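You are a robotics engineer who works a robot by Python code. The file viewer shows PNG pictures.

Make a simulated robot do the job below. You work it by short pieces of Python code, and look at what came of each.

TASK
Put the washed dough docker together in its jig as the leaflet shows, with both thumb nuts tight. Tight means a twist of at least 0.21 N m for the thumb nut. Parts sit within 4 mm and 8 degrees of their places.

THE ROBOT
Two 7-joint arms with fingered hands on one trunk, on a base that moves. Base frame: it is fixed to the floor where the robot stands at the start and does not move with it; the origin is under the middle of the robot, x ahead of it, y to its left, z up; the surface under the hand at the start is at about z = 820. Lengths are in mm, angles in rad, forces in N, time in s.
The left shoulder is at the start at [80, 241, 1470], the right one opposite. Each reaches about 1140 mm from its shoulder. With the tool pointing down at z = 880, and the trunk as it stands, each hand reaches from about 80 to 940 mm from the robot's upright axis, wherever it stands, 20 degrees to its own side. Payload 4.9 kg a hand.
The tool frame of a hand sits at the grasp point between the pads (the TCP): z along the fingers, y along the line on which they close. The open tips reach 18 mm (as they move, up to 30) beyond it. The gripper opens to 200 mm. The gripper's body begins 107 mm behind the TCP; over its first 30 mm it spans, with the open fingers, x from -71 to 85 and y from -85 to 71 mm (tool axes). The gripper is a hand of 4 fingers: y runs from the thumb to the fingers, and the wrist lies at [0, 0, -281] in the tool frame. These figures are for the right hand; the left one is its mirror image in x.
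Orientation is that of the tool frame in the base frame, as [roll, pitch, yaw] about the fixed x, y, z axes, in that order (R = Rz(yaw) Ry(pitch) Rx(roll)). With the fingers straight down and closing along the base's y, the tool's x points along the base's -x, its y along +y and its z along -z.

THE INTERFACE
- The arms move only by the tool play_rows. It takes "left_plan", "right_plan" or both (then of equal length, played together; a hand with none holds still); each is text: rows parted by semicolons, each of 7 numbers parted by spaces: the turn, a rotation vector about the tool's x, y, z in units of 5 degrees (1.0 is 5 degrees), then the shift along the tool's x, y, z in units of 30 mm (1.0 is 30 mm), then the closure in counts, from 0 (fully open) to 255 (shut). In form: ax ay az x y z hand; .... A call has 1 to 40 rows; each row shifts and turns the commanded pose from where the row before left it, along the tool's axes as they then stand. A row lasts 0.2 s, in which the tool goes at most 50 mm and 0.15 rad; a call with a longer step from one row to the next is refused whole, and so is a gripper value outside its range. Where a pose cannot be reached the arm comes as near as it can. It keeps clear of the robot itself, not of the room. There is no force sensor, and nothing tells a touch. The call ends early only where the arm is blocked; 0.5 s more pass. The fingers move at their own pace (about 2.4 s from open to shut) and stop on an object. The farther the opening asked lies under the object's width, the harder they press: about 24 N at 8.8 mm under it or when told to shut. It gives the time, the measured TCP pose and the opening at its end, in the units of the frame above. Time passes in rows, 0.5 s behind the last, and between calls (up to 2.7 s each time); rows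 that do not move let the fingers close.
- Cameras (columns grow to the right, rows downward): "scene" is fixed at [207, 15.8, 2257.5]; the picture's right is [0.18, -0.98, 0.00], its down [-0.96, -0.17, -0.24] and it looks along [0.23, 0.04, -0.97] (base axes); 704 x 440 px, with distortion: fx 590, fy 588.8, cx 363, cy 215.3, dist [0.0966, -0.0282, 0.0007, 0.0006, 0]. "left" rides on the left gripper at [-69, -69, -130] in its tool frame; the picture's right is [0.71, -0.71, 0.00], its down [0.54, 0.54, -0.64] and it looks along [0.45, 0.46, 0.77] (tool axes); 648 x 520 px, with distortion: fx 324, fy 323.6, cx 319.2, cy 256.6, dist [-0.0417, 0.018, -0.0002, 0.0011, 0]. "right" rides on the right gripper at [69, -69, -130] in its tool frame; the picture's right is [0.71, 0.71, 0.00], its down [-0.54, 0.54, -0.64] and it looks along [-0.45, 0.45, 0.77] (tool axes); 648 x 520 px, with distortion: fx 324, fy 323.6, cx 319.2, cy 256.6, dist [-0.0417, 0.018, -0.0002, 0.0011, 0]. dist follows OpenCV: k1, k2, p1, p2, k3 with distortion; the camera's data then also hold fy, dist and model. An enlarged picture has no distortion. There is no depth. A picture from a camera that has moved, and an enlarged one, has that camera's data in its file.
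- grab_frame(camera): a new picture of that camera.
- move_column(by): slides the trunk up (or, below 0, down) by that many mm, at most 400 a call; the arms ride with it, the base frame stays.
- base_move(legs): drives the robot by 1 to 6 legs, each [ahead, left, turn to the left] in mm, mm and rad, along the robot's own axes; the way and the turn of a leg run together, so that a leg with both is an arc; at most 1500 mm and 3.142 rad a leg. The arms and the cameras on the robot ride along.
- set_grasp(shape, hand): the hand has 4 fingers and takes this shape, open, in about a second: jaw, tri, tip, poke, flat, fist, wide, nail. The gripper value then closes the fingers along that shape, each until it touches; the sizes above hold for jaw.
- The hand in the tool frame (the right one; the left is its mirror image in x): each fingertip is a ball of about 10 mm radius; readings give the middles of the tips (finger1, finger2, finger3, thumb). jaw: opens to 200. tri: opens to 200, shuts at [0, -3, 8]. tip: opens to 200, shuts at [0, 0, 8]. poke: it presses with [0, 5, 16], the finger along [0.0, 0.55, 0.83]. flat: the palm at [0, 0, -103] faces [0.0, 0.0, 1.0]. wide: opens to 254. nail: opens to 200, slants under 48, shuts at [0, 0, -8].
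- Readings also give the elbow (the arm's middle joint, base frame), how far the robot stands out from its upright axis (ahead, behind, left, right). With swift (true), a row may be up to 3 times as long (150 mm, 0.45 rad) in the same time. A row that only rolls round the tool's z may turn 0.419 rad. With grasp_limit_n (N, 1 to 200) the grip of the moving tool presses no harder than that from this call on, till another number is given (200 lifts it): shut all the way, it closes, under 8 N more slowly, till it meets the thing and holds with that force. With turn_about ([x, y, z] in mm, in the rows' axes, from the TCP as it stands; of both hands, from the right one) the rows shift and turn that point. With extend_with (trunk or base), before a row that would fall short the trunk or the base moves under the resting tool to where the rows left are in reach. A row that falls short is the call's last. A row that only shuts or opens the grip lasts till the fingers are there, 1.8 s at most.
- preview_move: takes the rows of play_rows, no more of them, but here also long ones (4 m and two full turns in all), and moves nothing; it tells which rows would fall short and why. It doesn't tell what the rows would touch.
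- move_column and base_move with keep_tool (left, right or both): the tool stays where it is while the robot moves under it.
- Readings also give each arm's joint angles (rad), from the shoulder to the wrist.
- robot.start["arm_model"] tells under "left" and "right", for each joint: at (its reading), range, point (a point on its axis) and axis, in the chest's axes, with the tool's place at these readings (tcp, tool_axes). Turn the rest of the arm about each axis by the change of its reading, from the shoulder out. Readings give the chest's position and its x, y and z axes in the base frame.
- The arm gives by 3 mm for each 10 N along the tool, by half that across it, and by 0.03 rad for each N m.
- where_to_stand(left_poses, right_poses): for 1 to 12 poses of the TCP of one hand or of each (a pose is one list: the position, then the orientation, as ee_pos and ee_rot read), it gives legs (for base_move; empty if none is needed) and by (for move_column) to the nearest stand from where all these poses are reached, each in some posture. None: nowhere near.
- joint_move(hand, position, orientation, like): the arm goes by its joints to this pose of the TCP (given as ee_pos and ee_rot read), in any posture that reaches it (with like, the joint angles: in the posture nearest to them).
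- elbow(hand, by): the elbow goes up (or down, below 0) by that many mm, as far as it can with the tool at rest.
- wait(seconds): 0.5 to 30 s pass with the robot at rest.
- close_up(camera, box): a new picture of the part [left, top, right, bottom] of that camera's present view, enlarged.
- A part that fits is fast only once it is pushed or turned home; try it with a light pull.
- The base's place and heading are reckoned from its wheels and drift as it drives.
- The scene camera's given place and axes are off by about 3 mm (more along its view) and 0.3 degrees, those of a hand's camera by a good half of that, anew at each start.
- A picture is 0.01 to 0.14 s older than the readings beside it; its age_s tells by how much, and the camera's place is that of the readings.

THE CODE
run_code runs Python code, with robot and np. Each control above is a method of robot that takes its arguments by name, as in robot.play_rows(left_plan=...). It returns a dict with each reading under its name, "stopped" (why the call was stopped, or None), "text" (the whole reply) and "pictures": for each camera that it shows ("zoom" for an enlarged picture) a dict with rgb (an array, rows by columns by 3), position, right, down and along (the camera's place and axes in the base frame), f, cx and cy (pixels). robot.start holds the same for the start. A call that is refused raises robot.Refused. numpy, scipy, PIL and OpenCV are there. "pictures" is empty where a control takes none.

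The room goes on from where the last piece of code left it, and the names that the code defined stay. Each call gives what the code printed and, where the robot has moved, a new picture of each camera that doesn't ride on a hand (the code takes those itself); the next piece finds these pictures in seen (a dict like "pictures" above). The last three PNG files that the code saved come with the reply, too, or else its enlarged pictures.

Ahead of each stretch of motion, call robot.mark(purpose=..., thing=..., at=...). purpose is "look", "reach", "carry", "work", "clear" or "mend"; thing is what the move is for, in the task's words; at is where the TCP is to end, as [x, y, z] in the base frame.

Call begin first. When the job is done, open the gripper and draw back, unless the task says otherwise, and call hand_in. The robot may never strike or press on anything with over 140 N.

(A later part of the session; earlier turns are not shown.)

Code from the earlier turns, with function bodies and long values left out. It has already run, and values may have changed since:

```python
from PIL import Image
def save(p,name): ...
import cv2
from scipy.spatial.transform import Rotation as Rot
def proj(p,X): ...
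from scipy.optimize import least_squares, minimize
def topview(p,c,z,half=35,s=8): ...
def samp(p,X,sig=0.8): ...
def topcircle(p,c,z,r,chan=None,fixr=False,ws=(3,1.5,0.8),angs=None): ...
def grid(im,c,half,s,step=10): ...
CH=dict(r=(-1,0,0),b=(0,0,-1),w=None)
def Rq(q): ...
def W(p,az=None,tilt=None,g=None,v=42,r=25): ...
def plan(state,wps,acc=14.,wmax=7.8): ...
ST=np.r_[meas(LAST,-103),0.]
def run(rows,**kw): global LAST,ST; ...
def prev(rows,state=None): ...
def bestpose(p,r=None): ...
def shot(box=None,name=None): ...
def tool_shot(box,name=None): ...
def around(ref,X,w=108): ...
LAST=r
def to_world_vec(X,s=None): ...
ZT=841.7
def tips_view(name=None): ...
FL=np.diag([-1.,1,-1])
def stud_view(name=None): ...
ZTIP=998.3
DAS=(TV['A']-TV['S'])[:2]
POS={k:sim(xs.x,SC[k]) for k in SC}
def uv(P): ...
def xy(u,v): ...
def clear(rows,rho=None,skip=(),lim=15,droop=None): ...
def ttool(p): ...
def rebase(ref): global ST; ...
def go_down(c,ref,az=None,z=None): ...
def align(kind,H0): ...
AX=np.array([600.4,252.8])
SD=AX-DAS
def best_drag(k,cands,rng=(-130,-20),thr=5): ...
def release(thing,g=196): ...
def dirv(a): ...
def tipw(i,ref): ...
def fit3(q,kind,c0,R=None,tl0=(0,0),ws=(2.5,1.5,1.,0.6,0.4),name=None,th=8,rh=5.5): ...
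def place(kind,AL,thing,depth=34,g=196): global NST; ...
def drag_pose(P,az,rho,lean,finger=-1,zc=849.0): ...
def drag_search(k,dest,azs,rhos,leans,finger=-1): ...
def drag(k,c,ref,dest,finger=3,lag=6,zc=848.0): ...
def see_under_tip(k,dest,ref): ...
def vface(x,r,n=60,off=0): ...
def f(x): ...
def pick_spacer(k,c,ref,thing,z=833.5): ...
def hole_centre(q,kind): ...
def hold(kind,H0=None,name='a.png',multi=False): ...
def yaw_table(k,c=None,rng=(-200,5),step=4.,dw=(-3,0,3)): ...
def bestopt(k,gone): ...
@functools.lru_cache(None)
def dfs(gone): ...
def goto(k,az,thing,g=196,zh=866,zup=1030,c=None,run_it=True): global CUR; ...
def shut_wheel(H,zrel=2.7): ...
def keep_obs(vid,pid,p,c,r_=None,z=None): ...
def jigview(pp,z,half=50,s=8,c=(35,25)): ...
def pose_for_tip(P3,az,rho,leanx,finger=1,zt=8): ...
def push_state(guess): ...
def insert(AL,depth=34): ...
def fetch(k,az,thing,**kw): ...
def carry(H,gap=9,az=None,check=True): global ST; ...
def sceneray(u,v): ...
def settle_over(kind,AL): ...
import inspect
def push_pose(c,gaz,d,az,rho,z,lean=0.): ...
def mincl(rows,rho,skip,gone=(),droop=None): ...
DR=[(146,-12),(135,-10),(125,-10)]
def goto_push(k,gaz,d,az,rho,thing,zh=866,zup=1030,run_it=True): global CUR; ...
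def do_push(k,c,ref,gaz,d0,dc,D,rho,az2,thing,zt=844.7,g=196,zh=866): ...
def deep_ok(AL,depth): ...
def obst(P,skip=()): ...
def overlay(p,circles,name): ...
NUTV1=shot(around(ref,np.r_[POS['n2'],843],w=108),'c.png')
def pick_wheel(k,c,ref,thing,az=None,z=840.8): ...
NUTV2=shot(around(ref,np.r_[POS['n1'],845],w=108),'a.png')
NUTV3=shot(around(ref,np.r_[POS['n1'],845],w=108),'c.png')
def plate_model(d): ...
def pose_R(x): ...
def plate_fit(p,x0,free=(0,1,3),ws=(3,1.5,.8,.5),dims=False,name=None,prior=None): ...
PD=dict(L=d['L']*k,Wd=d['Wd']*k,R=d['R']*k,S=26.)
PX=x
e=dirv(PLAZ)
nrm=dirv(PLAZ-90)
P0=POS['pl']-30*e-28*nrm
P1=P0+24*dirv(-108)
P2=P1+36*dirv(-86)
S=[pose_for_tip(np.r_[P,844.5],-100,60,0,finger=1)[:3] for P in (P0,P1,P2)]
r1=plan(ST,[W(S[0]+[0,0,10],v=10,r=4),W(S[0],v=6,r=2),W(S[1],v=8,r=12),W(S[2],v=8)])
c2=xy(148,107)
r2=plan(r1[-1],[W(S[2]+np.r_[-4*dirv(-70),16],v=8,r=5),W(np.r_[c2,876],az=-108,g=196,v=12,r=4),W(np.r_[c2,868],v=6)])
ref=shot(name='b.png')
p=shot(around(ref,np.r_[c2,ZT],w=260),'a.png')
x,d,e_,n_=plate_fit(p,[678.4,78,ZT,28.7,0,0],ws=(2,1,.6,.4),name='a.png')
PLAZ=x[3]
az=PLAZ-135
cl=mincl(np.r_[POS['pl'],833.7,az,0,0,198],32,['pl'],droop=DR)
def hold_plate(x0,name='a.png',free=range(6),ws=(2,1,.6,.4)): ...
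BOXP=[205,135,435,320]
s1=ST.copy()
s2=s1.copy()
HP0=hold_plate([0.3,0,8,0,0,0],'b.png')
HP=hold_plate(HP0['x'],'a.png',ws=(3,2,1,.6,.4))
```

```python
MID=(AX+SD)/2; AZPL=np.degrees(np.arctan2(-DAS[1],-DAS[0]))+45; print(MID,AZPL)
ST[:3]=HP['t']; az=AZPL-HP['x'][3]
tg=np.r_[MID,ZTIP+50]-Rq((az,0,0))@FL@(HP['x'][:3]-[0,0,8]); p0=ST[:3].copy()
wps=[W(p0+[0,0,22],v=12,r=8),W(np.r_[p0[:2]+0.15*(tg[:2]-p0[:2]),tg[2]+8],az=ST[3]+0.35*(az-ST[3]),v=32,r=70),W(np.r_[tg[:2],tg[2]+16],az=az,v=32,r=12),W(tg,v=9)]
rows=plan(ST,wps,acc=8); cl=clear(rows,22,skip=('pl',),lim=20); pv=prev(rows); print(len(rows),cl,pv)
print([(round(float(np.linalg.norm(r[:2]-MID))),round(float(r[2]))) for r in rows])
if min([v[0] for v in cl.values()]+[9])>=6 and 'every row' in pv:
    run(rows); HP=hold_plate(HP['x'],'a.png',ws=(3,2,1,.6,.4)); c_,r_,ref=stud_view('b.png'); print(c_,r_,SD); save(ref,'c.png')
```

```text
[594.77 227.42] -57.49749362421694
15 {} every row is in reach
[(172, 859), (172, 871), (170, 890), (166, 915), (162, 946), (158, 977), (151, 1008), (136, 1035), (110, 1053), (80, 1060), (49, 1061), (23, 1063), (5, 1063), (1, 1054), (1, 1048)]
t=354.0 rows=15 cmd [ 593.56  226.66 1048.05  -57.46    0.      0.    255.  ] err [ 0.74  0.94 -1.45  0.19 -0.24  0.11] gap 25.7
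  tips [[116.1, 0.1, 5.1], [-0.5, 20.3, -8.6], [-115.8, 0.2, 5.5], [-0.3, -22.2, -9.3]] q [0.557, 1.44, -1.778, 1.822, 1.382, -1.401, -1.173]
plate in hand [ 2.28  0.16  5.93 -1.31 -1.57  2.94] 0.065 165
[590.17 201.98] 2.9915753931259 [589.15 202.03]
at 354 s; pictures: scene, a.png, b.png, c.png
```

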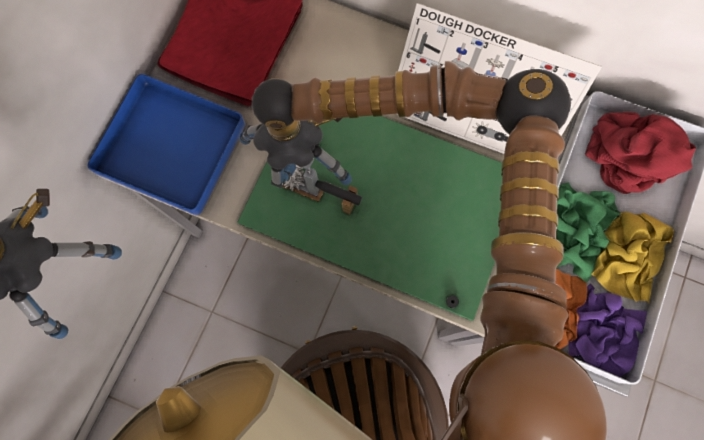

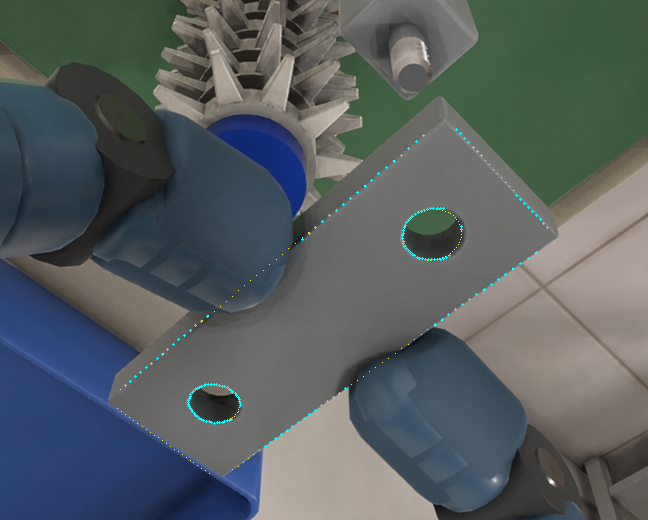

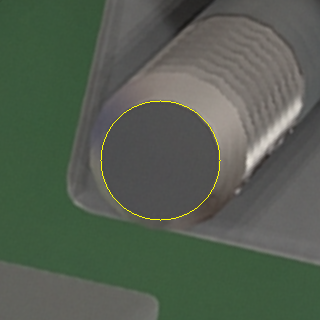

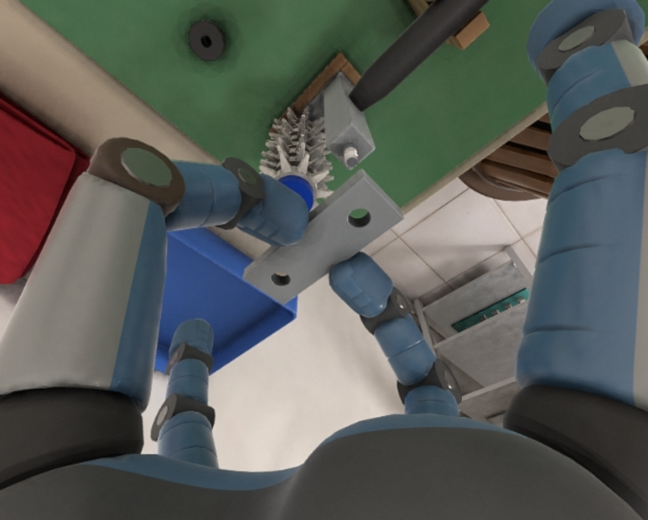

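```python
src=inspect.getsource(plate_fit).replace("<0.12*a[:,0]+4)&(abs(a[:,1]-a[:,0])<0.12*a[:,0]+4)","<0.2*a[:,0]+4)&(abs(a[:,1]-a[:,0])<0.2*a[:,0]+4)").replace("(g[ii,j]>0.6)","(g[ii,j]>0.3)")
exec(src)
HP=hold_plate([1,-1.02,8.25,-0.04,0.37,1.42],'a.png',ws=(.8,.6,.4,.4))
HPb=hold_plate([1,-1.02,8.25,-0.04,0.37,1.42],'c.png',ws=(.5,.4,.4))
p=shot(around(ref,np.r_[MID,980],w=170)); tt=topview(p,MID,977.7,45,7); Image.fromarray(grid(tt,MID,45,7)).save('b.png')
cb,rb,eb=topcircle(p,AX+[1,0],977.7,15,CH['b'],ws=(2,1,.6),fixr=True,angs=np.radians(np.linspace(-150,-20,60))); print('blue',cb,rb,eb)
```

```text
plate in hand [ 2.37  0.25  5.75 -1.37 -1.68  3.05] 0.059 164
plate in hand [ 2.15  0.03  6.17 -1.2  -1.37  2.73] 0.059 159
blue [603.15 250.79] 15 0.07107923280282513
at 354 s; pictures: a.png, c.png, b.png
```

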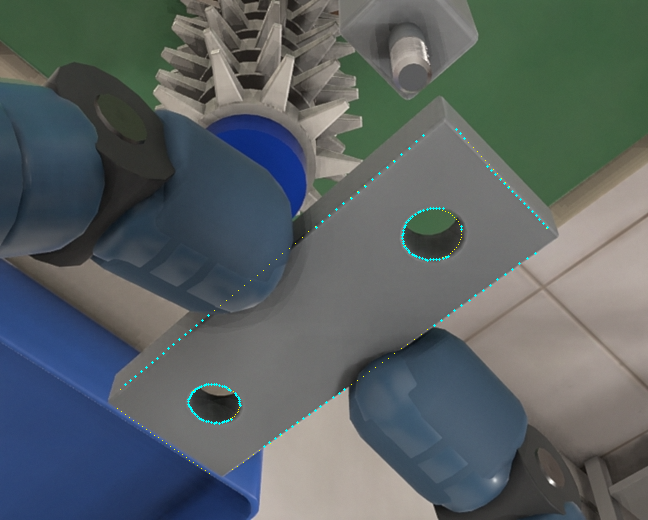

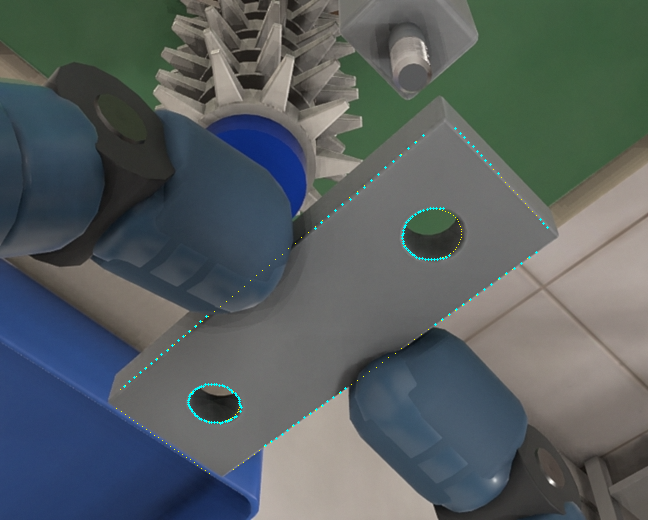

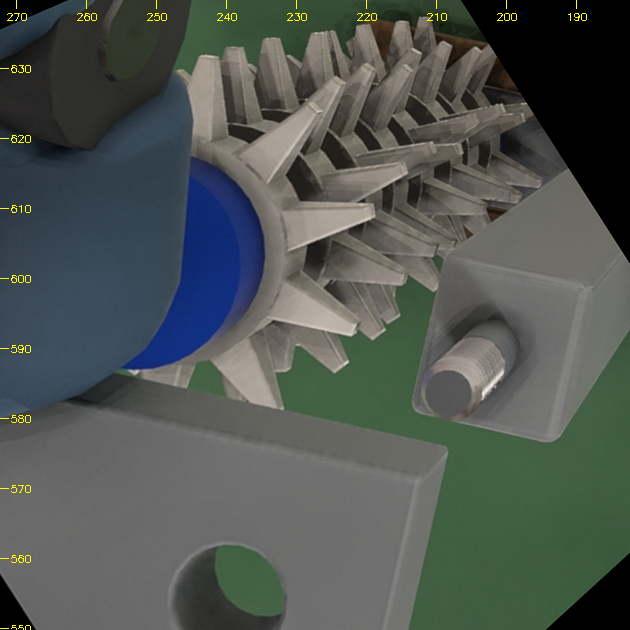

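```python
XP=np.array([1,-1.02,8.25,-0.04,0.37,1.42])
def plate_world(t,R,x=None):
    x=XP if x is None else x; Rp=R@FL@pose_R(x); c=t+R@FL@x[:3]
    return c+Rp@[-26,0,-8],c+Rp@[26,0,-8],Rp   # underside of stud hole, axle hole
def plate_overlay(name):
    q=tool_shot(BOXP); im=np.asarray(q['rgb']).astype(np.uint8).copy()
    for dz in (0,-8):
        for u,v in proj(q,(plate_model(PD)[0]+[0,0,dz])@pose_R(XP).T+XP[:3]): cv2.circle(im,(int(round(u)),int(round(v))),0,(255,255,0) if dz==0 else (255,0,255),-1)
    Image.fromarray(im).save(name)
cs=[];
for i in range(2):
    c_,r_,ref=stud_view(); hs,ha,Rp=plate_world(ref['t'],ref['R']); cs.append(np.r_[c_,hs,ha]); 
cs=np.mean(cs,0); SDP=cs[:2]; hs,ha=cs[2:5],cs[5:8]; print('stud',SDP,'holes',hs,ha,'miss',hs[:2]-SDP,ha[:2]-SDP-DAS,'normal',Rp[:,2])
POSTV=shot(around(ref,np.r_[SD,977.7],w=108)); PT0=topview(POSTV,SD,977.7,20,10)
miss=((hs[:2]-SDP)+(ha[:2]-SDP-DAS))/2; d_=ha[:2]-hs[:2]; dyaw=np.degrees(np.arctan2(DAS[1],DAS[0])-np.arctan2(d_[1],d_[0])); gap=min(hs[2],ha[2])-ZTIP; print(miss,dyaw,gap)
tg=ST[:3]-np.r_[miss,gap-5]
run(plan(ST,[W(tg+[0,0,12],az=ST[3]+dyaw,v=16,r=4),W(tg,v=5)]))
ref=shot(); hs,ha,Rp=plate_world(ref['t'],ref['R']); print('holes',hs,ha,'miss',hs[:2]-SDP,ha[:2]-SDP-DAS)
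plate_overlay('a.png')
p=shot(around(ref,np.r_[SD,977.7],w=130)); PT1=topview(p,SD,977.7,20,10); Image.fromarray(np.hstack([grid(PT0,SD,20,10,5),grid(PT1,SD,20,10,5)])).save('b.png')
```

```text
stud [590.17 201.98] holes [ 590.51  203.31 1047.43] [ 601.65  254.11 1047.14] miss [0.35 1.33] [0.23 1.36] normal [0.02 0.   1.  ]
[0.29 1.34] -0.13410501604457753 48.8390911020017
t=355.5 rows=5 cmd [ 593.28  225.32 1004.22  -57.59    0.      0.    255.  ] err [ 0.72  2.28 -1.22  0.21 -0.07 -0.16] gap 25.7
  tips [[116.1, 0.1, 5.1], [-0.5, 20.3, -8.6], [-115.8, 0.2, 5.5], [-0.3, -22.2, -9.3]] q [0.552, 1.4, -1.833, 1.792, 1.335, -1.354, -1.176]
holes [ 589.15  202.05 1003.46] [ 600.32  252.84 1003.27] miss [-1.01  0.07] [-1.1   0.09]
at 355 s; pictures: scene, a.png, b.png
```

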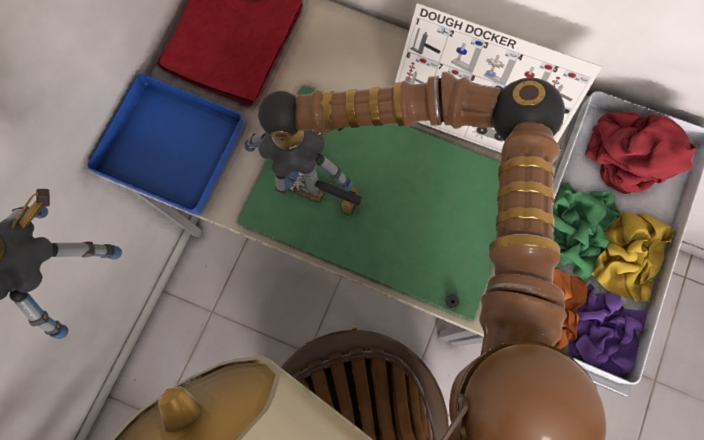

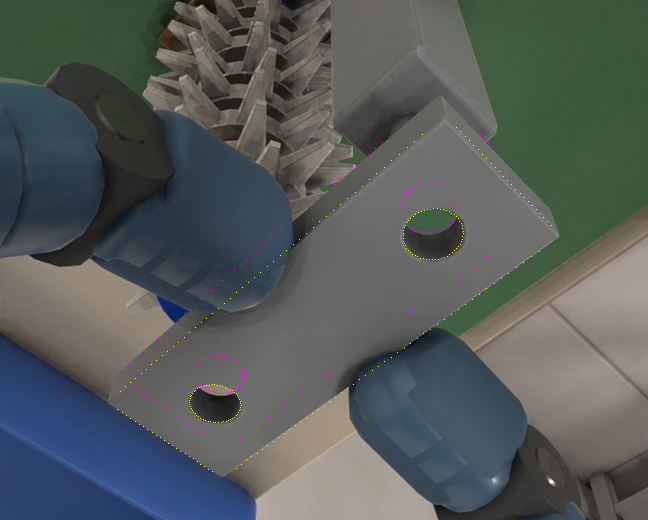

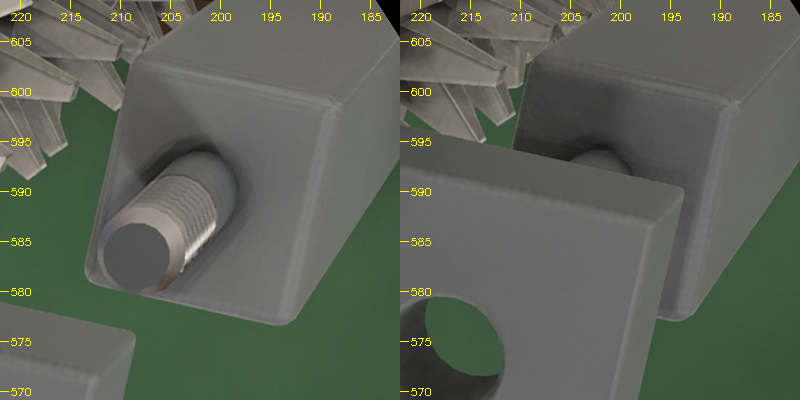

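```python
run(plan(ST,[W(ST[:3]+[1.1,0.2,-3.3],v=3)]))
ref=shot(); hs,ha,Rp=plate_world(ref['t'],ref['R']); print('holes',hs,ha,'miss',hs[:2]-SDP,ha[:2]-SDP-DAS)
plate_overlay('a.png')
p=shot(around(ref,np.r_[SD,977.7],w=130)); PT2=topview(p,SD,977.7,20,10); Image.fromarray(np.hstack([grid(PT0,SD,20,10,5),grid(PT2,SD,20,10,5)])).save('b.png')
```

```text
t=356.1 rows=2 cmd [ 594.38  225.52 1000.92  -57.59    0.      0.    255.  ] err [-0.08 -0.12  0.18  0.21 -0.07 -0.16] gap 25.7
  tips [[116.1, 0.1, 5.1], [-0.5, 20.3, -8.6], [-115.8, 0.2, 5.5], [-0.3, -22.2, -9.3]] q [0.552, 1.395, -1.836, 1.787, 1.33, -1.351, -1.18]
holes [ 589.01  200.8  1001.25] [ 600.13  251.6  1001.07] miss [-1.15 -1.18] [-1.29 -1.15]
at 356 s; pictures: scene, a.png, b.png
```

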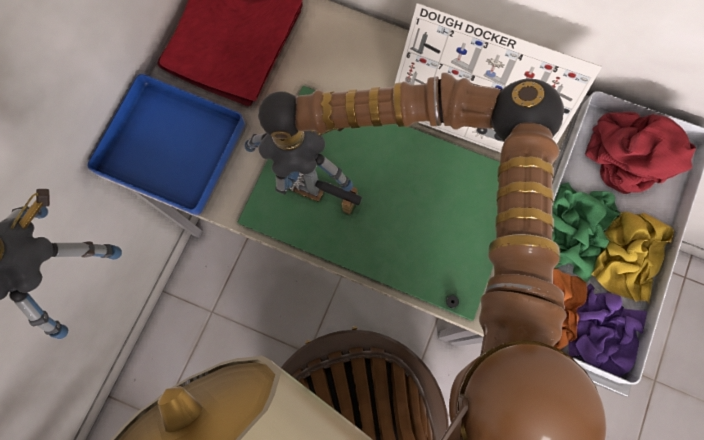

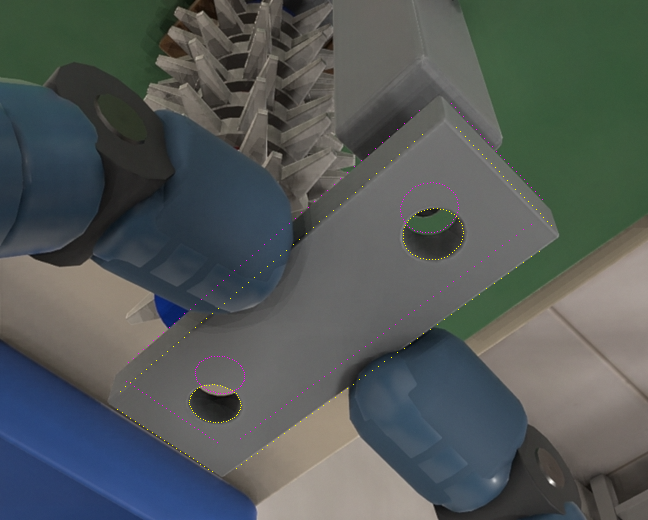

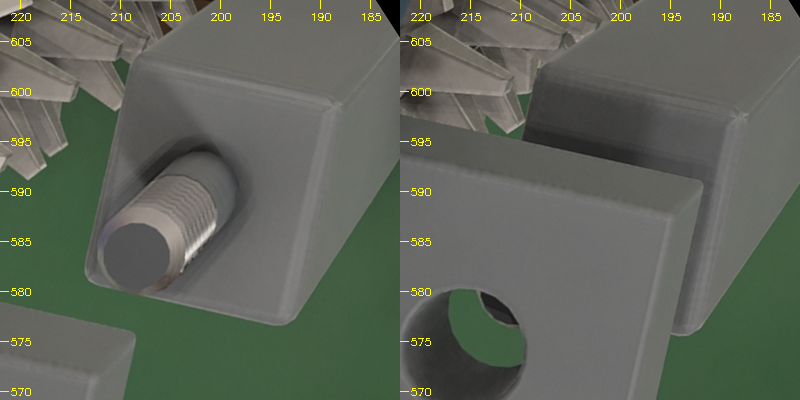

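```python
p1=ST[:3]+[0.3,0.4,0]
run(plan(ST,[W(p1+[0,0,-1.5],v=2,r=0.7),W(p1+[0,0,-10],v=4,r=3),W(p1+[0,0,-21.3],v=6)]))
ref=shot(); hs,ha,Rp=plate_world(ref['t'],ref['R']); print('holes',hs,ha)
plate_overlay('a.png'); HP=hold_plate(XP,'b.png',ws=(1.5,1,.6,.4))
```

```text
t=357.5 rows=5 cmd [594.68 225.92 979.62 -57.59   0.     0.   255.  ] err [ 0.52  1.78  2.98  0.21 -0.08 -0.22] gap 25.6
  tips [[116.1, 0.1, 5.1], [0.2, 21.0, -9.1], [-115.8, 0.2, 5.5], [-0.7, -21.1, -9.5]] q [0.545, 1.368, -1.852, 1.761, 1.306, -1.335, -1.189]
holes [590.52 202.64 982.31] [601.73 253.42 982.17]
plate in hand [ 1.05 -2.77 11.31  1.83  4.64  4.68] 0.046 116
at 358 s; pictures: scene, a.png, b.png
```

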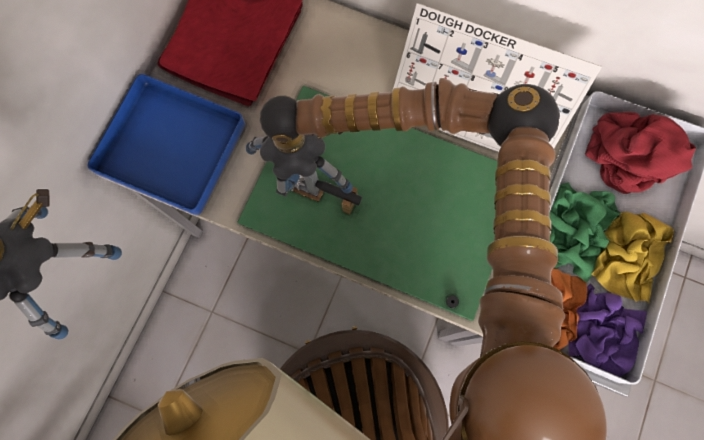

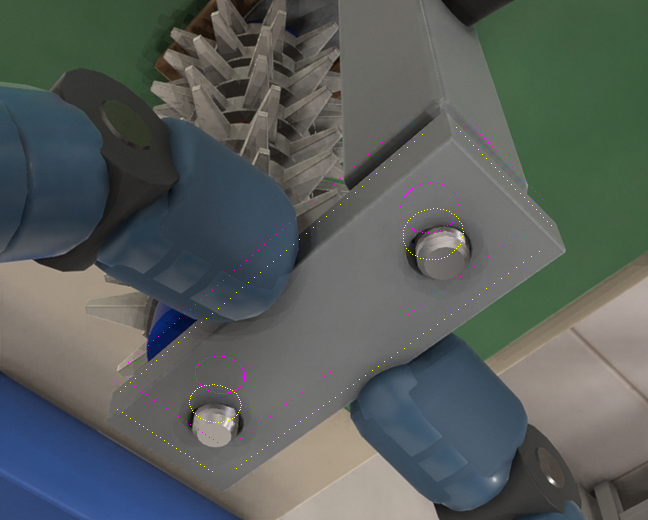

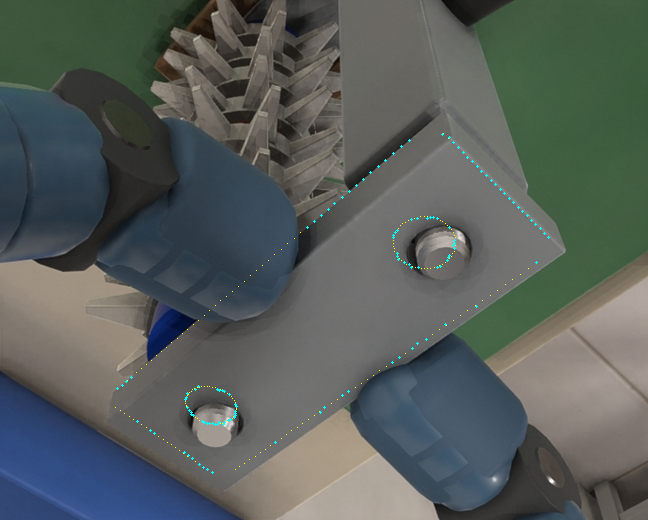

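```python
q=tool_shot(BOXP)
obs=np.array([[448,135],[565,251],[226,489],[110,415],[449,109],[557,222]],float)
L_,W_=40.1,14.
mod=np.array([[-L_,-W_,0],[-L_,W_,0],[L_,W_,0],[L_,-W_,0],[-L_,-W_,-8],[-L_,W_,-8]])
s=least_squares(lambda x:(proj(q,mod@pose_R(x).T+x[:3])-obs).ravel(),XP); print(s.x,s.fun)
x,d,e_,n_=plate_fit(q,s.x,free=range(6),ws=(.6,.4),name='a.png',prior=[0.3]*6); print(x,e_,n_)
for xx in (s.x,x):
    hs,ha,Rp=plate_world(ref['t'],ref['R'],xx); print('holes',hs,ha,'normal',Rp[:,2])
T=tips_view()
ps=[T['out'][k][0] for k in ('sd','ax')]
Image.fromarray(np.hstack([np.asarray(p['rgb']).astype(np.uint8)[110:410,150:500] for p in ps])).resize((1050,450),Image.BICUBIC).save('b.png')
```

```text
[ 1.69  0.79  9.95 -0.12  0.73  0.5 ] [ 2.57 -1.01  1.11  0.39 -0.04 -0.85  0.4   0.3  -3.62 -0.22 -0.47  1.42]
[ 2.53  1.7   8.6  -0.87 -0.36  1.13] 0.07058628956018036 127
holes [588.97 203.63 984.17] [600.26 254.39 983.71] normal [0.01 0.01 1.  ]
holes [587.89 204.9  982.33] [599.83 255.51 982.86] normal [ 0.02 -0.01  1.  ]
tips at ZTIP [601.55 252.92] [589.94 202.01] r 2.993 2.989 by spacing [601.73 252.48 998.75] [590.18 201.78 998.75] tcp [595.12 227.28 981.98]
at 358 s; pictures: a.png, b.png
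```

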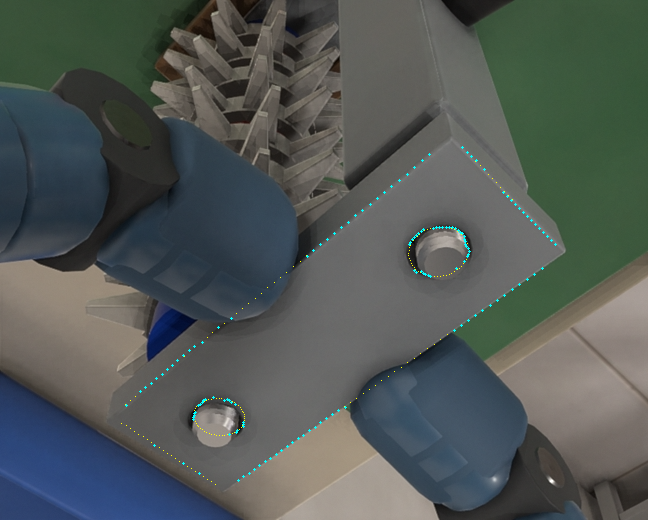

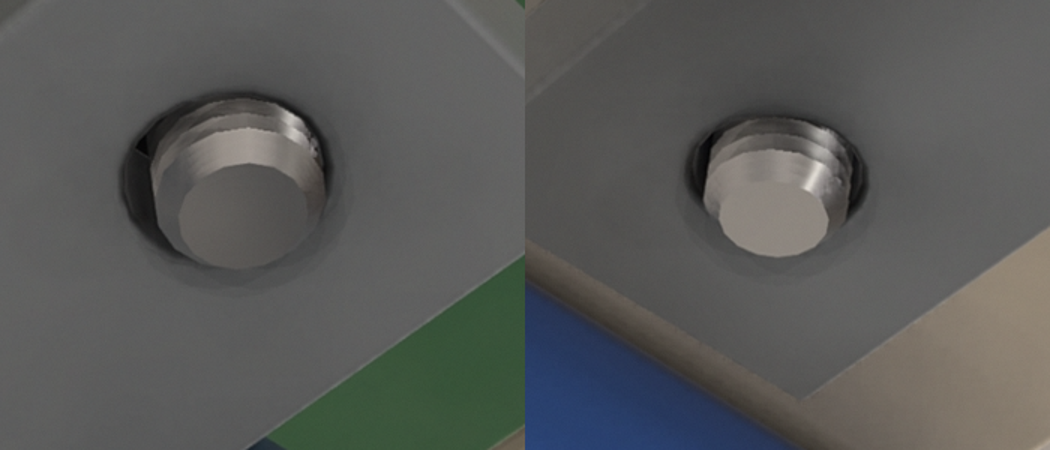

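```python
for k,nm in (('sd','a.png'),('ax','b.png')):
    p=T['out'][k][0]; im=np.asarray(p['rgb']).astype(float); u,v=proj(p,np.r_[T['out'][k][1],996]); u,v=int(u),int(v)
    cr=im[v-85:v+85,u-95:u+95]; cr=255*np.clip(cr/170,0,1)**0.7
    o=np.asarray(Image.fromarray(cr.astype(np.uint8)).resize((760,680),Image.BICUBIC)).copy()
    for g in range(0,760,40): cv2.line(o,(g,0),(g,6),(255,255,0),1); cv2.putText(o,str(g),(g-8,18),0,0.35,(255,255,0),1)
    for g in range(0,680,40): cv2.line(o,(0,g),(6,g),(255,255,0),1); cv2.putText(o,str(g),(8,g+4),0,0.35,(255,255,0),1)
    Image.fromarray(o).save(nm); print(k,u-95,v-85)
```

```text
sd 213 150
ax 223 150
at 358 s; pictures: a.png, b.png
```

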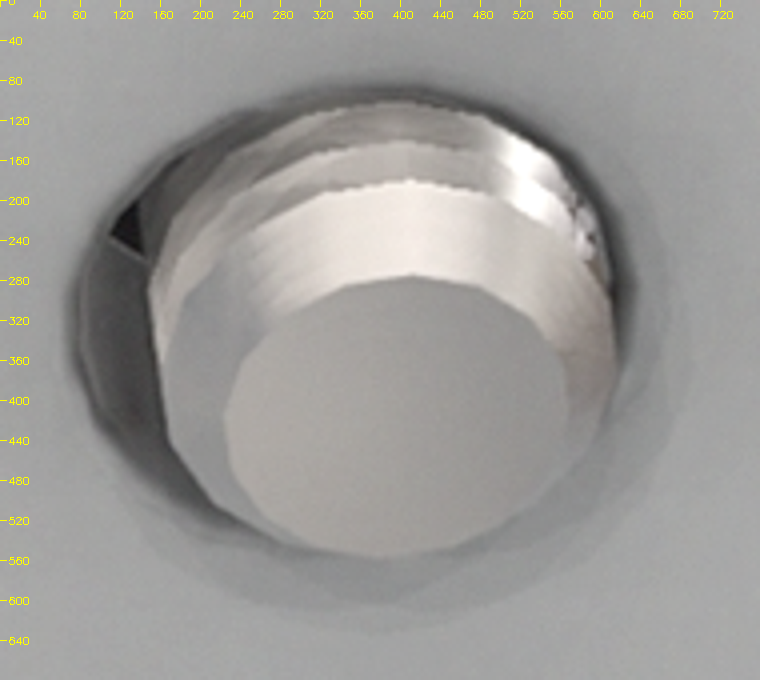

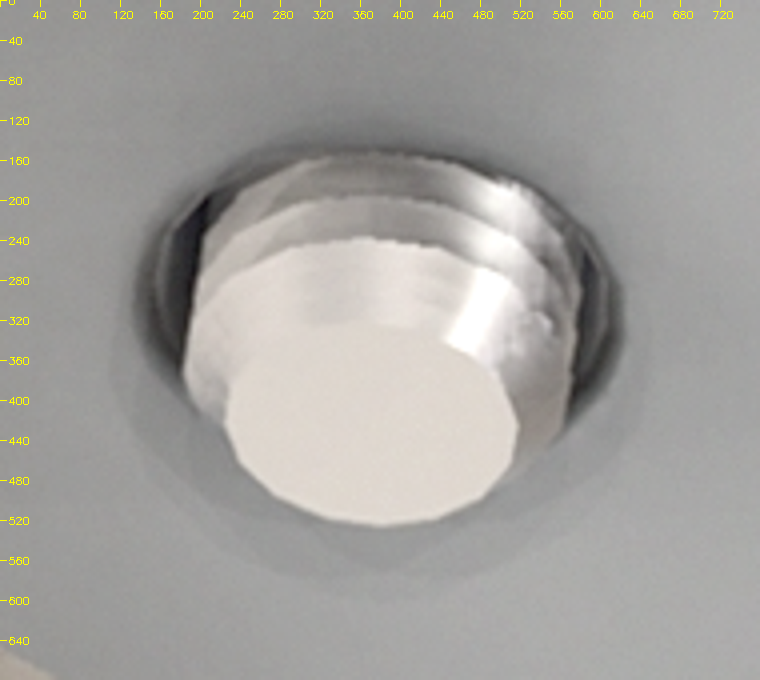

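```python
pts=dict(sd=(np.array([(68,310),(100,220),(160,155),(260,103),(390,85),(500,110),(580,180),(625,280),(632,320),(100,435),(160,500),(240,545)])-1.5)/4+[213,150],
         ax=(np.array([(132,300),(160,220),(220,175),(300,150),(390,145),(480,162),(560,205),(610,270),(625,320),(600,390),(560,432),(150,365),(200,420)])-1.5)/4+[223,150])
def back(p,uv_,z):
    d=np.array(p['along'])+((uv_[:,0:1]-p['cx'])/p['f'])*np.array(p['right'])+((uv_[:,1:2]-p['cy'])/p.get('fy',p['f']))*np.array(p['down'])
    o=np.array(p['position']); return (o+d*((z-o[2])/d[:,2:3]))[:,:2]
def circ(P):
    s=least_squares(lambda v:np.linalg.norm(P-v[:2],axis=1)-v[2],np.r_[P.mean(0),5]); return s.x,np.std(s.fun)
for z in (992,993,994,995):
    r={k:circ(back(T['out'][k][0],pts[k],z)) for k in pts}
    print(z,'spacing',round(np.linalg.norm(r['sd'][0][:2]-r['ax'][0][:2]),2),'R',r['sd'][0][2].round(2),r['ax'][0][2].round(2),'hole-pin: stud',r['sd'][0][:2]-T['S'][:2],'axle',r['ax'][0][:2]-T['A'][:2],round(r['sd'][1],2),round(r['ax'][1],2))
print(T['A'],T['S'],LAST['right_fingertips'])
```

```text
992 spacing 53.27 R 5.12 5.2 hole-pin: stud [-1.43  2.21] axle [-1.32  3.49] 0.07 0.06
993 spacing 52.82 R 5.08 5.16 hole-pin: stud [-0.94  1.72] axle [-0.92  2.55] 0.07 0.06
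994 spacing 52.36 R 5.03 5.11 hole-pin: stud [-0.44  1.22] axle [-0.52  1.61] 0.07 0.06
995 spacing 51.9 R 4.99 5.07 hole-pin: stud [0.06 0.73] axle [-0.13  0.67] 0.07 0.06
[601.73 252.48 998.75] [590.18 201.78 998.75] [[116.1, 0.1, 5.1], [0.2, 21.0, -9.1], [-115.8, 0.2, 5.5], [-0.7, -21.1, -9.5]]
at 358 s; pictures: none, as the robot has not moved
```

```python
robot.mark(purpose='work',thing='plate, eased down onto its seat',at=[594.8,226,977])
s=ST.copy()
run([s+np.r_[dx,dy,dz,0,0,0,0] for dx,dy,dz in ((0,-0.4,2.0),(0.1,-1.1,2.8),(0.1,-1.5,2.2),(0.1,-1.5,0.5),(0.1,-1.4,-1.5))])
T=tips_view(); ref=T['ref']; plate_overlay('a.png')
ps=[T['out'][k][0] for k in ('sd','ax')]
Image.fromarray(np.hstack([np.asarray(p['rgb']).astype(np.uint8)[60:410,150:500] for p in ps])).resize((1050,525),Image.BICUBIC).save('b.png')
```

```text
t=358.8 rows=5 cmd [594.78 224.52 978.12 -57.59   0.     0.   255.  ] err [ 0.12  0.78 -1.92  0.21 -0.07 -0.16] gap 24.3
  tips [[116.1, 0.1, 5.1], [0.2, 21.0, -9.1], [-115.8, 0.2, 5.5], [-0.1, -22.3, -7.4]] q [0.546, 1.363, -1.857, 1.761, 1.299, -1.333, -1.189]
tips at ZTIP [601.75 252.5 ] [590.22 201.76] r 2.983 2.97 by spacing [601.79 252.42 998.38] [590.26 201.72 998.38] tcp [595.13 226.15 976.5 ]
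at 359 s; pictures: scene, a.png, b.png
```

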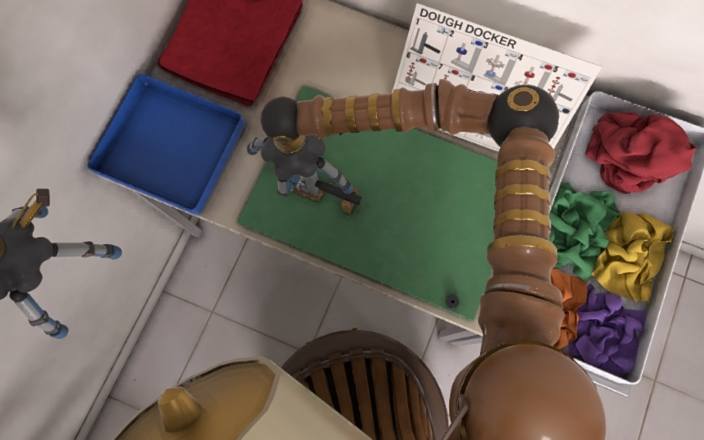

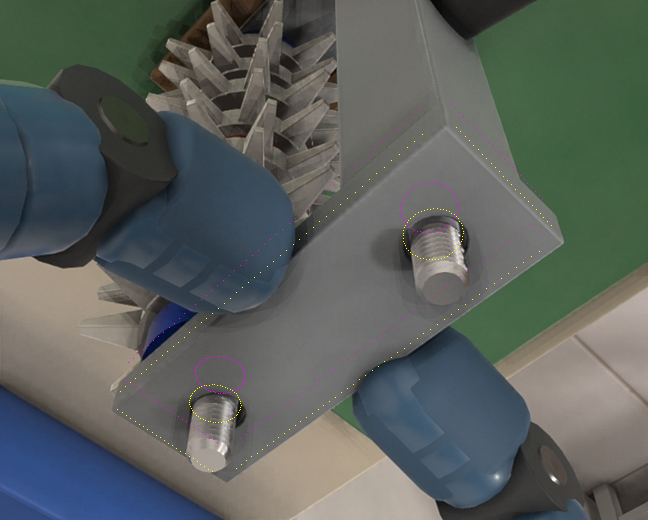

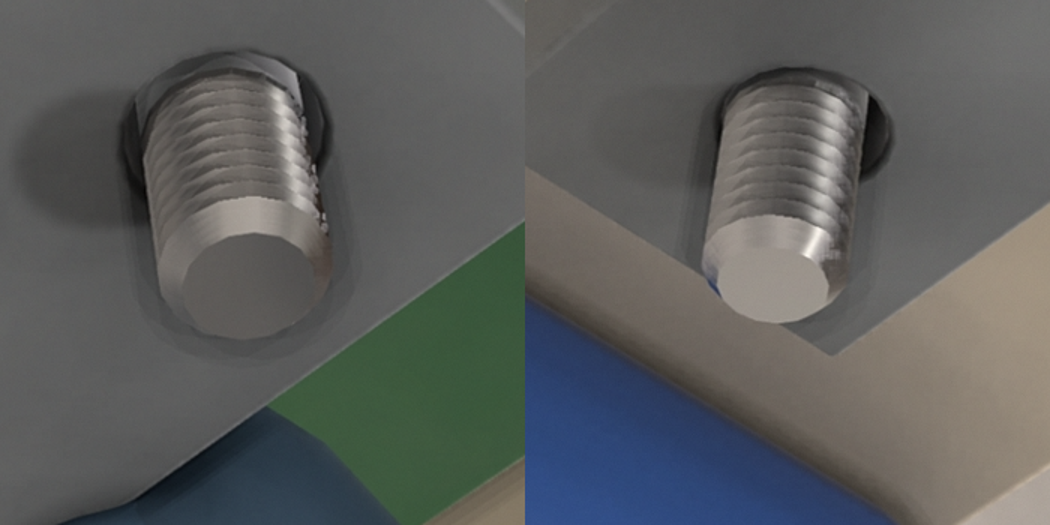

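```python
ref=release('plate'); POS.pop('pl',None)
T=tips_view(); p=shot(around(ref,np.r_[MID,990],w=240),'a.png')
x,d,e_,n_=plate_fit(p,[*(T['A'][:2]+T['S'][:2])/2,985.7,77.3,0,0],free=(0,1,2,3),ws=(1,.6,.4),name='b.png'); print(x,e_,n_)
for j in robot.start['arm_model']['right']['joints'] if 'joints' in robot.start['arm_model']['right'] else robot.start['arm_model']['right'].items(): print(j)
```

```text
t=360.3 rows=1 cmd [594.78 224.52 978.12 -57.59   0.     0.   196.  ] err [ 0.02  1.98 -2.02  0.21 -0.19 -0.19] gap 47.2
  tips [[145.3, -0.7, -11.5], [-0.8, 33.1, -8.0], [-145.5, 0.3, -12.0], [0.0, -33.4, -7.9]] q [0.546, 1.363, -1.857, 1.761, 1.299, -1.333, -1.189]
tips at ZTIP [601.48 251.64] [590.08 201.38] r 2.953 2.942 by spacing [601.08 252.59 997.35] [589.58 201.88 997.35] tcp [594.33 226.29 976.12]
[595.26 227.95 984.57  77.77   0.     0.  ] 0.07587524888412774 148
('at', [0.69586, 1.18089, -1.20742, 1.88251, 1.27479, -2.01411, -0.52482])
('range', [[-1.8675, 1.8675], [-1.15192, 2.16421], [-2.56563, 2.56563], [0.03491, 2.56563], [-2.86234, 2.86234], [-2.00713, 2.00713], [-3.00197, 3.00197]])
('point', [[73.6, -242.5, 110.5], [74.0, -242.4, 0.2], [169.5, -321.9, -50.5], [421.2, -481.2, -155.0], [517.5, -393.3, -108.5], [643.7, -173.9, 12.7], [644.2, -173.8, -57.3]])
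('axis', [[0.0041, 0.001, -1.0], [-0.641, -0.7675, -0.0034], [0.7115, -0.5926, -0.3778], [0.0413, -0.5014, 0.8642], [0.4495, 0.7818, 0.4321], [0.8656, -0.5008, 0.0057], [0.0067, 0.0002, -1.0]])
('slides', [False, False, False, False, False, False, False])
('tcp', [645.6, -173.8, -268.0])
('tool_axes', [[-1.0, -0.0003, -0.0067], [-0.0003, 1.0, 0.0002], [0.0067, 0.0002, -1.0]])
at 360 s; pictures: scene, c.png, a.png, b.png
```

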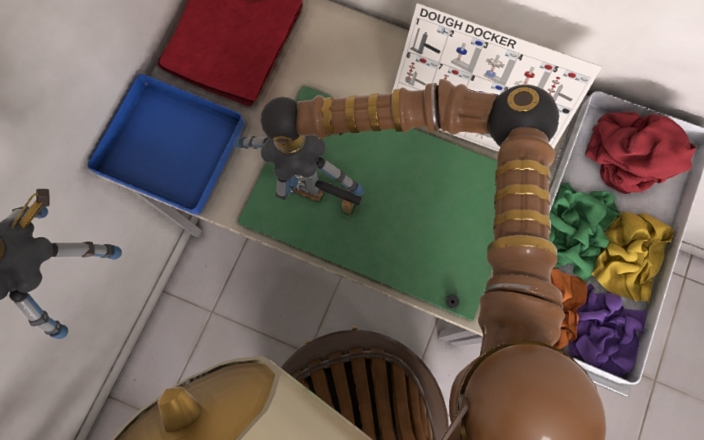

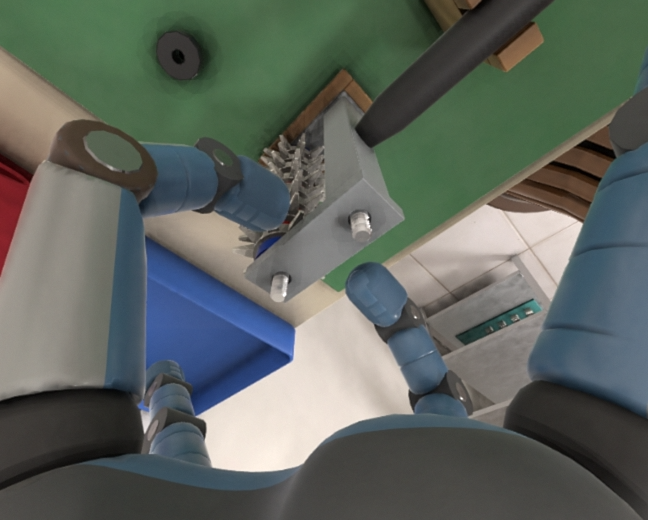

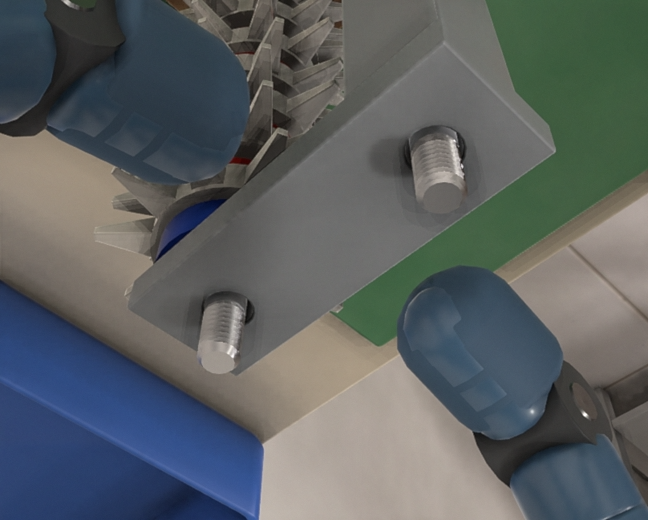

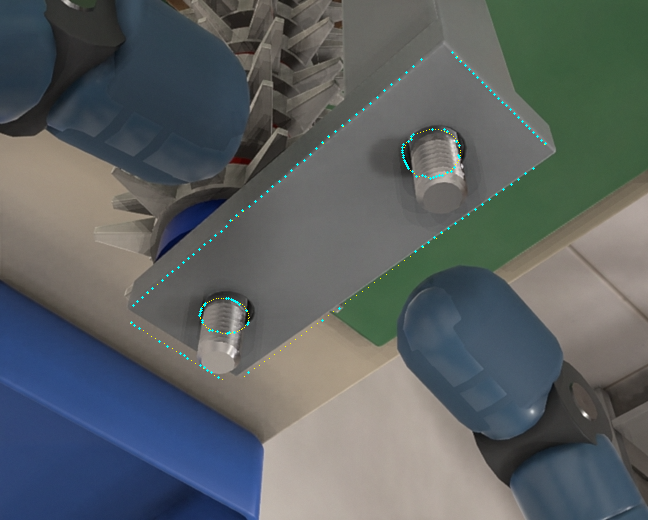

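```python
V1t=np.array([(366,131),(468,113),(545,138),(574,207),(550,289),(481,367),(391,418),(301,435),(231,413),(196,354),(205,279),(271,194)],float); V1b=np.array([(304,90),(403,70),(215,150),(159,231),(147,306)],float)
V2t=np.array([(284,128),(356,148),(415,200),(445,263),(443,324),(407,364),(350,377),(285,357),(224,313),(189,251),(188,185),(222,139)],float); V2b=np.array([(304,100),(374,122),(433,171),(463,234)],float)
V3t=np.array([(245,21),(362,18),(468,82),(528,192),(530,314),(481,412),(395,470),(294,472),(200,424),(130,328),(113,211),(153,96)],float)
def ngon(P):
    c=P.mean(0); z=(P[:,0]-c[0])+1j*(P[:,1]-c[1]); return c,abs(z).mean(),np.degrees(np.angle((z**12).mean()))/12%30,abs(z).std()
for z in (842,844,846,848,850,852):
    print(z,[ (c.round(1).tolist(),round(r,2),round(ph,1)) for c,r,ph,s in (ngon(back(p,V,z)) for p,V in ((NUTV1,V1t),(NUTV2,V2t),(NUTV3,V3t)))])
for p,Vt,Vb in ((NUTV1,V1t,V1b),(NUTV2,V2t,V2b)):
    for zt in (846,850):
        c,r,ph,s=ngon(back(p,Vt,zt)); zs=np.arange(825,845,0.1); er=[np.abs(np.linalg.norm(back(p,Vb,z)-c,axis=1)-r).mean() for z in zs]; print(zt,'knob bottom',zs[np.argmin(er)].round(1),min(er).round(2))
p=shot(around(ref,np.r_[POS['n1'],845],w=108),'a.png'); NUTV4=p
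```

```text
842 [([371.0, -170.0], np.float64(15.71), np.float64(27.1)), ([711.8, 229.0], np.float64(15.29), np.float64(21.5)), ([710.3, 228.8], np.float64(15.64), np.float64(21.6))]
844 [([371.8, -171.6], np.float64(15.51), np.float64(27.1)), ([710.9, 228.4], np.float64(15.17), np.float64(21.5)), ([709.9, 228.7], np.float64(15.43), np.float64(21.6))]
846 [([372.6, -173.2], np.float64(15.31), np.float64(27.1)), ([710.1, 227.7], np.float64(15.05), np.float64(21.5)), ([709.4, 228.6], np.float64(15.23), np.float64(21.6))]
848 [([373.4, -174.8], np.float64(15.11), np.float64(27.1)), ([709.3, 227.0], np.float64(14.93), np.float64(21.5)), ([708.9, 228.5], np.float64(15.02), np.float64(21.6))]
850 [([374.2, -176.4], np.float64(14.91), np.float64(27.1)), ([708.5, 226.3], np.float64(14.81), np.float64(21.5)), ([708.4, 228.4], np.float64(14.81), np.float64(21.6))]
852 [([375.0, -178.0], np.float64(14.71), np.float64(27.1)), ([707.6, 225.6], np.float64(14.68), np.float64(21.5)), ([707.9, 228.3], np.float64(14.61), np.float64(21.6))]
846 knob bottom 836.1 0.06
850 knob bottom 840.4 0.05
846 knob bottom 836.6 0.08
850 knob bottom 840.7 0.08
at 360 s; pictures: a.png
```

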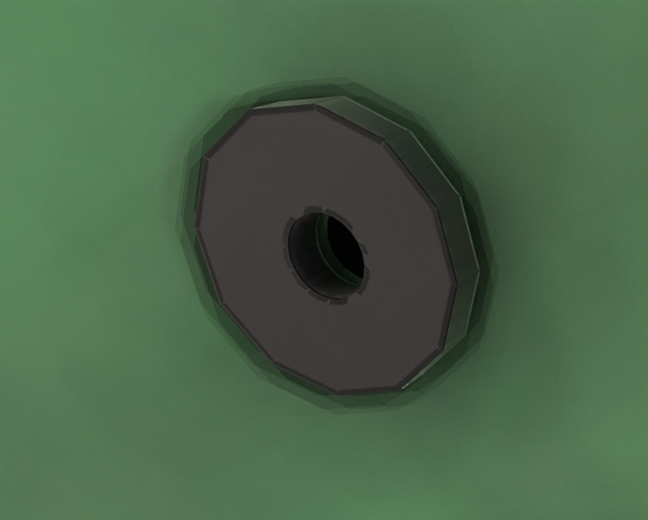

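```python
ND=dict(A=14.5,T=9.7,B=4.3)
def nut_model(d):
    P=[];N=[];G=[]; h=d['A']*np.tan(np.pi/12)
    for k in range(12):
        a=np.radians(30*k+15); n=np.array([np.cos(a),np.sin(a),0]); t=np.array([-n[1],n[0],0])
        for s in np.linspace(-0.8,0.8,9):
            P.append(d['A']*n+s*h*t);N.append(n);G.append(0)
            P.append(d['A']*n+s*h*t-[0,0,d['T']]);N.append(n);G.append(1)
    for a in np.linspace(0,2*np.pi,48,endpoint=False): n=np.array([np.cos(a),np.sin(a),0]); P.append(d['B']*n);N.append(-n);G.append(2)
    return np.array(P),np.array(N),np.array(G)
def nut_R(x): return Rot.from_rotvec(np.radians([-x[5],x[4],0])).as_matrix()@Rot.from_euler('z',x[3],degrees=True).as_matrix()
def nut_fit(p,x0,free=(0,1,3),ws=(2,1,.6,.4),dims=(),name=None,prior=None,gmin=0.25):
    """x = centre of the top face, azimuth of a corner, lean of the normal toward +x, +y (deg)"""
    x=np.array(x0,float); d=dict(ND); free=list(free); o=np.array(p['position'])
    for w in ws:
        P,N,G=nut_model(d); R=nut_R(x); X=P@R.T+x[:3]; Nw=N@R.T; v=o-X; fac=(Nw*v).sum(1)/np.linalg.norm(v,axis=1)
        ss=np.linspace(-w,w,int(2*w/0.06)|1); I=samp(p,X[:,None,:]+ss[None,:,None]*Nw[:,None,:],1.0)
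        ok=~np.isnan(I).any((1,2)); I=np.nan_to_num(I)
        g=np.linalg.norm(np.gradient(I,axis=1),axis=-1); j=g[:,1:-1].argmax(1)+1; ii=np.arange(len(j)); off=ss[j]
        a=np.nan_to_num(samp(p,X+(off-0.6)[:,None]*Nw)); b=np.nan_to_num(samp(p,X+(off+0.6)[:,None]*Nw))
        isblue=lambda c:(c[:,2]>1.3*c[:,0]+3)&(c[:,2]>1.03*c[:,1])
        ok&=~isblue(a)&~isblue(b)&(g[ii,j]>gmin)&(j>1)&(j<len(ss)-2)&(a.mean(1)<110)
        ok&=np.where(G==1,fac>0.08,True)&np.where(G==0,(fac<0)|(fac*d['T']>1.6*w),True)
        wt=np.where((G==0)&(fac>0),0.5,1.0)
        E=proj(p,X+off[:,None]*Nw); Tn=np.cross(Nw,R[:,2]); t=proj(p,X+0.1*Tn)-proj(p,X); t/=np.linalg.norm(t,axis=1,keepdims=True); n2=np.stack([t[:,1],-t[:,0]],1)
        sc=p['f']/np.linalg.norm(x[:3]-o)
        def f(v):
            y=x.copy(); y[free]=v[:len(free)]; dd=dict(d); dd.update(zip(dims,v[len(free):]))
            r=(((proj(p,nut_model(dd)[0]@nut_R(y).T+y[:3])-E)*n2).sum(1)*wt)[ok]/sc
            if prior is not None: r=np.r_[r,(y-np.array(x0))[free]*np.array(prior)[free]]
            return r
        s=least_squares(f,np.r_[x[free],[d[k] for k in dims]],loss='cauchy',f_scale=max(0.08,w/6))
        x[free]=s.x[:len(free)]; d.update(zip(dims,s.x[len(free):]))
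    r=s.fun[:ok.sum()]
    if name:
        im=np.asarray(p['rgb']).astype(float); im=(255*np.clip(im/200,0,1)**0.7).astype(np.uint8).copy()
        for u,v in proj(p,nut_model(d)[0]@nut_R(x).T+x[:3]): cv2.circle(im,(int(round(u)),int(round(v))),0,(255,255,0),-1)
        for u,v in E[ok]: cv2.circle(im,(int(round(u)),int(round(v))),1,(0,255,255),-1)
        Image.fromarray(im).save(name)
    return x,d,float(np.median(abs(r))),int((abs(r)<0.2).sum())
for z in (846,850):
  for p,V,nm in ((NUTV1,V1t,'a.png'),(NUTV2,V2t,None),(NUTV3,V3t,'b.png'),(NUTV4,None,'c.png')):
    if V is None: c,ph=back(p,np.array([[324.,252]]),z)[0],21.6
    else: c,r,ph,s=ngon(back(p,V,z))
    x,d,e_,n_=nut_fit(p,[*c,z,ph,0,0],dims=('A','T','B'),ws=(1,.6,.4,.4),name=nm); print(z,x[:4],{k:round(float(v),2) for k,v in d.items()},round(e_,3),n_,'cam',np.array(p['position']).round())
```

```text
846 [ 372.63 -173.18  846.     27.4 ] {'A': 14.81, 'T': 9.71, 'B': 4.42} 0.061 168 cam [ 434. -295.  999.]
846 [710.33 227.8  846.    21.62] {'A': 14.6, 'T': 9.35, 'B': 4.39} 0.062 164 cam [ 608.  142. 1093.]
846 [709.12 228.35 846.    21.43] {'A': 14.55, 'T': 9.71, 'B': 4.81} 0.064 119 cam [673. 222. 993.]
846 [709.78 228.03 846.    21.45] {'A': 13.98, 'T': 12.31, 'B': 4.39} 0.004 160 cam [ 646.  146. 1103.]
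850 [ 374.22 -176.37  850.     27.36] {'A': 14.42, 'T': 9.44, 'B': 4.3} 0.053 177 cam [ 434. -295.  999.]
850 [708.65 226.4  850.    21.47] {'A': 14.36, 'T': 9.16, 'B': 4.31} 0.068 182 cam [ 608.  142. 1093.]
850 [708.44 228.42 850.    21.53] {'A': 14.41, 'T': 9.73, 'B': 4.33} 0.037 139 cam [673. 222. 993.]
850 [708.79 226.74 850.    21.48] {'A': 13.76, 'T': 12.11, 'B': 4.32} 0.005 155 cam [ 646.  146. 1103.]
at 360 s; pictures: a.png, b.png, c.png
```

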